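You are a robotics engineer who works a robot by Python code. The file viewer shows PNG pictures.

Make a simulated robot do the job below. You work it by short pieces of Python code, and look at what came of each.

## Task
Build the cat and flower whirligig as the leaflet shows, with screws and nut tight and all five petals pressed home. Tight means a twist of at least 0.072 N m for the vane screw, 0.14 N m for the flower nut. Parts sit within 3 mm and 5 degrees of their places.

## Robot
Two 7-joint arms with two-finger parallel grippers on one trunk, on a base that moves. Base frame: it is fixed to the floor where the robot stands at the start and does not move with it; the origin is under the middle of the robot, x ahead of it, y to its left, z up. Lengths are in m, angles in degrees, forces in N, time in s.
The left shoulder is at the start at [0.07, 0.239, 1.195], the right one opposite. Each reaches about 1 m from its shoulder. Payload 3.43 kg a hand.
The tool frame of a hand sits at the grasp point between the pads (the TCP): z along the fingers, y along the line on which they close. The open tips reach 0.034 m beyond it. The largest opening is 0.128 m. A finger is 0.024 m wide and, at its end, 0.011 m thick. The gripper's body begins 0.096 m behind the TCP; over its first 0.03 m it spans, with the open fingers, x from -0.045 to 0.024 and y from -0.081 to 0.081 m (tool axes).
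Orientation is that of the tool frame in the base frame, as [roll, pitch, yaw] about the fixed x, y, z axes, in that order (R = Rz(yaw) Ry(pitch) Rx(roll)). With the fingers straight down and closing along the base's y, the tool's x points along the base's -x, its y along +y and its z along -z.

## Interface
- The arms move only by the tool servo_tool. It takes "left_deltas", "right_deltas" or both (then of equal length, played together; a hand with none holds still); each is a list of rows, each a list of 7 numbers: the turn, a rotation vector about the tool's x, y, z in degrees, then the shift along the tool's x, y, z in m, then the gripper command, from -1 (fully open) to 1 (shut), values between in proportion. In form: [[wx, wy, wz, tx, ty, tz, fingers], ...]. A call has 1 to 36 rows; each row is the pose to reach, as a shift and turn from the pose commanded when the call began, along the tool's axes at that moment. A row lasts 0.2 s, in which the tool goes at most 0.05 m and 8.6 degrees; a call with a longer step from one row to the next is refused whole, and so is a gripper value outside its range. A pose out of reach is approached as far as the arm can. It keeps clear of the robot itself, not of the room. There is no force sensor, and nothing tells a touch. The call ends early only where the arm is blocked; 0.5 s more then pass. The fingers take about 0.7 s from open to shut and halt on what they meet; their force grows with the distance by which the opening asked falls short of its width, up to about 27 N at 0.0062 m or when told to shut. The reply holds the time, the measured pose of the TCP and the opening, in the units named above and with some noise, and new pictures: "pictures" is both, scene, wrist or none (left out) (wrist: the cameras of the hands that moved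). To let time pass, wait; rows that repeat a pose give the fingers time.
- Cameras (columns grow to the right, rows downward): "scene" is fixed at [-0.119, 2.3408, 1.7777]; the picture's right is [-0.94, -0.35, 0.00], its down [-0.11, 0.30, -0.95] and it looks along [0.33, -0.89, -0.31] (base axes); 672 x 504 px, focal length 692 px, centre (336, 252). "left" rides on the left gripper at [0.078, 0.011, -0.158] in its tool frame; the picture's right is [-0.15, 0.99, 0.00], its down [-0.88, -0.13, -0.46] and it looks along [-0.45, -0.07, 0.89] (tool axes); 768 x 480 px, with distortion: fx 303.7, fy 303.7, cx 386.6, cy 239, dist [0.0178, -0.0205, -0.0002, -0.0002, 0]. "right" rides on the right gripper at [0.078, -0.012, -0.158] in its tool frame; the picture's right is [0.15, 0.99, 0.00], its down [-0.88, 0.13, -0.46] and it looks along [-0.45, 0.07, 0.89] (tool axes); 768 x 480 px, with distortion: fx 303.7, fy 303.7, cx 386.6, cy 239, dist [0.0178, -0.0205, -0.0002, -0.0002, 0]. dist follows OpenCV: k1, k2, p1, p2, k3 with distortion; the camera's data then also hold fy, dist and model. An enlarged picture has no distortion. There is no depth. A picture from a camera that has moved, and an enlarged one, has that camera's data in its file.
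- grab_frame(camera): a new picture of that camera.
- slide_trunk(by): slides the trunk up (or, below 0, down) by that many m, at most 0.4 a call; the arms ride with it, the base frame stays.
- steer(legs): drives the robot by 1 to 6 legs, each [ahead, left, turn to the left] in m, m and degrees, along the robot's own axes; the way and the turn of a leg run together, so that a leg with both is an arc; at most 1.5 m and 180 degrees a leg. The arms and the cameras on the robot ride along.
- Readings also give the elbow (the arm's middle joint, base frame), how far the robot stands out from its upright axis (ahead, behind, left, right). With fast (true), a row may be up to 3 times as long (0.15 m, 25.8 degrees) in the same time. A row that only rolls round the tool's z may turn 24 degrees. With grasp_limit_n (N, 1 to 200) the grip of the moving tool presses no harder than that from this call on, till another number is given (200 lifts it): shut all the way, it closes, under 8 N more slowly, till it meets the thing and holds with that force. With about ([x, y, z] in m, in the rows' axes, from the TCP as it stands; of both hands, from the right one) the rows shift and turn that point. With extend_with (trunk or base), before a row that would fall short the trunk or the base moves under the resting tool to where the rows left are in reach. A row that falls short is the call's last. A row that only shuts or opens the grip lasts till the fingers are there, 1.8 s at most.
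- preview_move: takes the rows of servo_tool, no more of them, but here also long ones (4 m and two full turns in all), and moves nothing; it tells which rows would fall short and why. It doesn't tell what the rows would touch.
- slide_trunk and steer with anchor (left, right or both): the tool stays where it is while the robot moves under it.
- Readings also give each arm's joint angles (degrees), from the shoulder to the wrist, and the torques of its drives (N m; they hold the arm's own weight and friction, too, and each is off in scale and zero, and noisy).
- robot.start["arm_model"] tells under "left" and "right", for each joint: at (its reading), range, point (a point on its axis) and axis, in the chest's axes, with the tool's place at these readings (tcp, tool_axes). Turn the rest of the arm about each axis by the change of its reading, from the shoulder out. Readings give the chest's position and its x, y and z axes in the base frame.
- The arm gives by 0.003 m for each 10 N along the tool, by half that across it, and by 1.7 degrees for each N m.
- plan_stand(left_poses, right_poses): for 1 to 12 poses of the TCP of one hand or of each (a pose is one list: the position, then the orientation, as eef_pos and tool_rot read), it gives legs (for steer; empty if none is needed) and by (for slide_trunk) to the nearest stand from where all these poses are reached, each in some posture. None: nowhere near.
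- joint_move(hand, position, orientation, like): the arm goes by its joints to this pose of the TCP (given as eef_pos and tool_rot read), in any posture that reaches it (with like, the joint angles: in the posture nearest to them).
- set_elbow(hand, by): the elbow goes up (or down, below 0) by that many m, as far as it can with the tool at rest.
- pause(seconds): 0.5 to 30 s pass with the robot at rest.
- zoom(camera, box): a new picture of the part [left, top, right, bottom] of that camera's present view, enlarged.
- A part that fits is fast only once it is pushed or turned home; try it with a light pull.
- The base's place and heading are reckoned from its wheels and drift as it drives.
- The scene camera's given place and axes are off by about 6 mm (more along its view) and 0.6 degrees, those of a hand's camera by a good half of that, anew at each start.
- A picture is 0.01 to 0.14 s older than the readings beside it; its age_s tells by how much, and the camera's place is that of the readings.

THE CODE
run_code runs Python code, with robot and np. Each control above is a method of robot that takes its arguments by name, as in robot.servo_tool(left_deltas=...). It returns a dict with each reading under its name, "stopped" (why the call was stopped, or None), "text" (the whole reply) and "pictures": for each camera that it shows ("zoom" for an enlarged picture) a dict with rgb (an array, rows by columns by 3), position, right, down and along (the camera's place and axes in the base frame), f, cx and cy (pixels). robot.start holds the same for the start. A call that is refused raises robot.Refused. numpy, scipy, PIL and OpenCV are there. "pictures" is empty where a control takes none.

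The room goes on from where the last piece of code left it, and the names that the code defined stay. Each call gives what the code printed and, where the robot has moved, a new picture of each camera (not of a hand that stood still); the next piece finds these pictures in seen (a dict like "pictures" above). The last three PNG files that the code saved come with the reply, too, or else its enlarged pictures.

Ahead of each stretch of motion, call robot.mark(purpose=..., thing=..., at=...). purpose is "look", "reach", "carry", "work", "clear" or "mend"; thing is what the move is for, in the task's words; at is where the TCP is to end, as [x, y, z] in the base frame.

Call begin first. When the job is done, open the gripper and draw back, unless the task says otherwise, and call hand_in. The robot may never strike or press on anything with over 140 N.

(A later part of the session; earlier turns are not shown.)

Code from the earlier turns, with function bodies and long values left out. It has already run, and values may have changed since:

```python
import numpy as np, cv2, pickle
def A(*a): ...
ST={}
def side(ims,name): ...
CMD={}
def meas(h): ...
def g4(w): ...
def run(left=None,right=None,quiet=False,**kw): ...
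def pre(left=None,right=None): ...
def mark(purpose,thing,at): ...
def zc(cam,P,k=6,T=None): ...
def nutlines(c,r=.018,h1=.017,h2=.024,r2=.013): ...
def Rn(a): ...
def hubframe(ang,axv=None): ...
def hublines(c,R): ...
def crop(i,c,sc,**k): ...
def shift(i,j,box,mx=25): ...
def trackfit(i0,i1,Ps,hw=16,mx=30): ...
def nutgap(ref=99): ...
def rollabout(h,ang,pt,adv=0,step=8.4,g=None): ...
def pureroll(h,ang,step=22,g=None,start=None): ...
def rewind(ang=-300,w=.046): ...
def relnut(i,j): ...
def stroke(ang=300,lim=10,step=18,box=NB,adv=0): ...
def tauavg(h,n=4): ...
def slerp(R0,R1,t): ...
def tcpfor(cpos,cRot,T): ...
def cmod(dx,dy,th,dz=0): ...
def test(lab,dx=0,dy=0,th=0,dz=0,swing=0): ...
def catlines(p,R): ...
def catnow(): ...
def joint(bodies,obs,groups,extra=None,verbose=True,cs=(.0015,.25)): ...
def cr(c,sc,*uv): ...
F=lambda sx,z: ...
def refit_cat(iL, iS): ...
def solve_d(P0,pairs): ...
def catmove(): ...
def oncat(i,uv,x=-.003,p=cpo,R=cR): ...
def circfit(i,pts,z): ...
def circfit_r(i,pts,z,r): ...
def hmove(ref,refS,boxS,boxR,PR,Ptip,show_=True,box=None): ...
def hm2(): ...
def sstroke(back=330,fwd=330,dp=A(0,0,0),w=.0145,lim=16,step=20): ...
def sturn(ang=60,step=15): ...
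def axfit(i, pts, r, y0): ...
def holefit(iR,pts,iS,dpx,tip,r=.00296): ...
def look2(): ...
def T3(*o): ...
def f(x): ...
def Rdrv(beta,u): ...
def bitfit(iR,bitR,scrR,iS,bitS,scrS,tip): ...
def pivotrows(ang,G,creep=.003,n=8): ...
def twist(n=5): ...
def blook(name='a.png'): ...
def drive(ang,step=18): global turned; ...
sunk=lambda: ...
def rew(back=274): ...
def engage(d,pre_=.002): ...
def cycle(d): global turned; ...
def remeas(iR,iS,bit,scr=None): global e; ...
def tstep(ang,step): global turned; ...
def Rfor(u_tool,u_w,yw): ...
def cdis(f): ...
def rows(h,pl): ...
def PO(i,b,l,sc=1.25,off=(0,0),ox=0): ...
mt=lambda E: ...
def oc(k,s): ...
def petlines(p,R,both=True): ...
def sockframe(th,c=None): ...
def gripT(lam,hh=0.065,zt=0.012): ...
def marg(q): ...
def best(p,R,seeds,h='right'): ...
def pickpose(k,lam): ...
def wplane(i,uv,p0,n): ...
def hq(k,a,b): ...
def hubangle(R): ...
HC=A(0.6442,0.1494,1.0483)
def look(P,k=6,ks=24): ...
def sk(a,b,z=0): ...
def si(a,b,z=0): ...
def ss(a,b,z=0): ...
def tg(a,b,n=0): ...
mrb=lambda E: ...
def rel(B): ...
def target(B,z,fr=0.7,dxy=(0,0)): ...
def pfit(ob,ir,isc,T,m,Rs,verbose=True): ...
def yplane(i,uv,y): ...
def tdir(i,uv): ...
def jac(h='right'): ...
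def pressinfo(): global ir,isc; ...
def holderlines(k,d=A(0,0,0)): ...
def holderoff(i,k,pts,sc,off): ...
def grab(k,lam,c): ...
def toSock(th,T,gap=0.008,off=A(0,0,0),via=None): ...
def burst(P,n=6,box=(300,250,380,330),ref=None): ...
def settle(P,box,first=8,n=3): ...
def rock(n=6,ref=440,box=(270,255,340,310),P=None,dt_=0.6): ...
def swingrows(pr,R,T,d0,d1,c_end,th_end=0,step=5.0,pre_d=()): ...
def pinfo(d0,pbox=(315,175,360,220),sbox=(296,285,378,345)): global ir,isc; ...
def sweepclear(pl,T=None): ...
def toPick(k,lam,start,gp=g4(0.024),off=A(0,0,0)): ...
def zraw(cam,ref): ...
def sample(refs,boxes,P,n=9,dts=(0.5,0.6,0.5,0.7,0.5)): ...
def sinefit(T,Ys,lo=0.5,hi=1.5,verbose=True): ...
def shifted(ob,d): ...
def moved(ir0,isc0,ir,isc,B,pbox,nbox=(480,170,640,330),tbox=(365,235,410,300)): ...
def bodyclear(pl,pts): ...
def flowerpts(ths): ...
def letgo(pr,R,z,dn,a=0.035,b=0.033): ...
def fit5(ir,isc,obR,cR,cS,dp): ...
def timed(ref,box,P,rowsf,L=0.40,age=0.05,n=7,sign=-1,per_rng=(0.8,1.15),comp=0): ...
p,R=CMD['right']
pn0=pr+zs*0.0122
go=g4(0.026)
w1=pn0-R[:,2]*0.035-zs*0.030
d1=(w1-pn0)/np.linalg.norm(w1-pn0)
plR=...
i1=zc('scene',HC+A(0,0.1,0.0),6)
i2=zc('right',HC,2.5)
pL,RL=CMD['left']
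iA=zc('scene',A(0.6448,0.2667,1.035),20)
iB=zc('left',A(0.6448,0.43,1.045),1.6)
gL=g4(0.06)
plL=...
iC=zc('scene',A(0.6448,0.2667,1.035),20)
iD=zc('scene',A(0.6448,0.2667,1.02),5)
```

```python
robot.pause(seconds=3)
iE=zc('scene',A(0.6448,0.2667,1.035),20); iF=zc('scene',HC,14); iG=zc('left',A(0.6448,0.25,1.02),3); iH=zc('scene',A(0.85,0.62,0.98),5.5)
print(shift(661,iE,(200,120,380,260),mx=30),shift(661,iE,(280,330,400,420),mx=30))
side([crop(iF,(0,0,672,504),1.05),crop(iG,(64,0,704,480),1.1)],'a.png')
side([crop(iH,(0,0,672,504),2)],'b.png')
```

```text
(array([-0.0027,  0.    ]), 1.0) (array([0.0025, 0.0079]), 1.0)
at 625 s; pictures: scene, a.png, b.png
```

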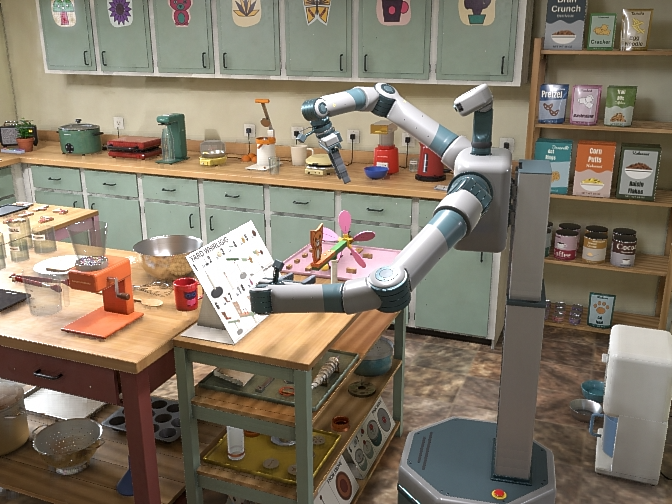

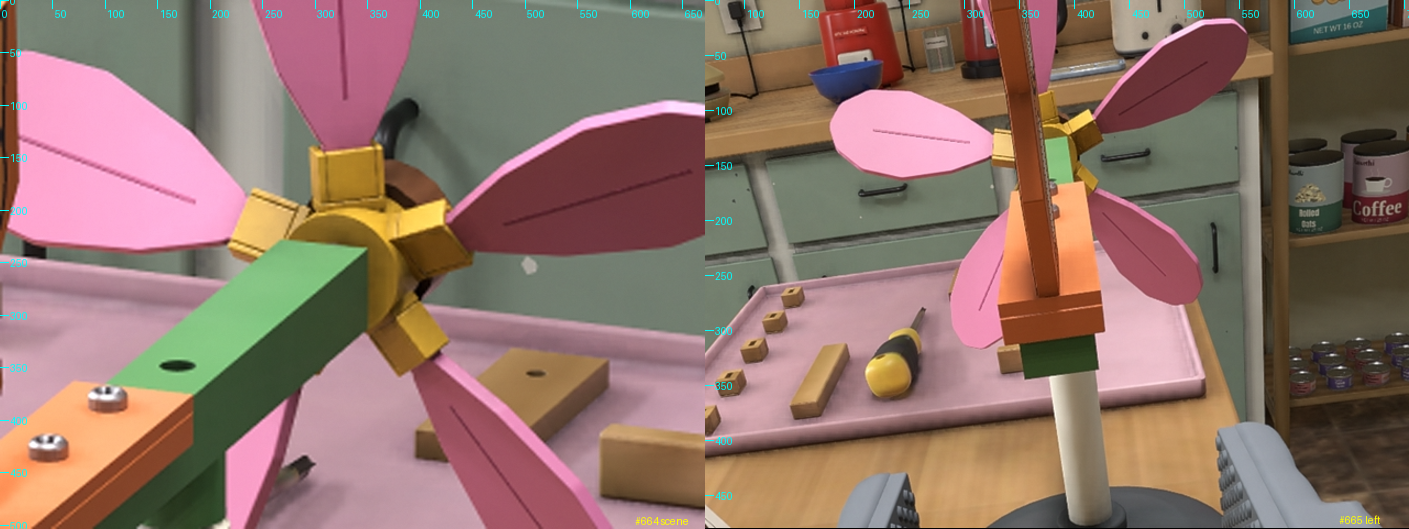

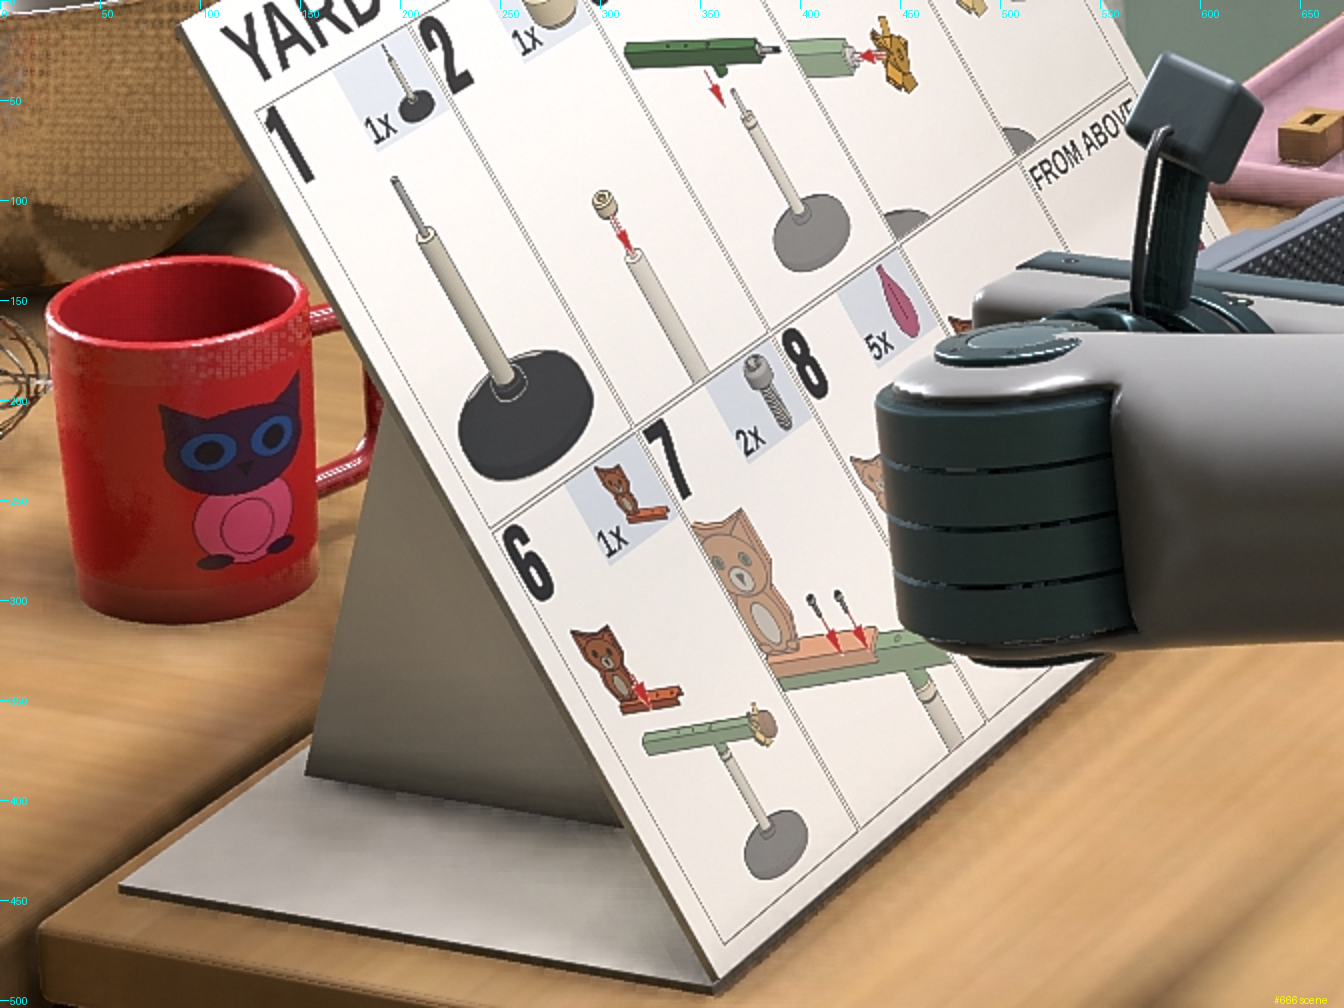

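Request:
hand_in()

```text
Handed in.
```

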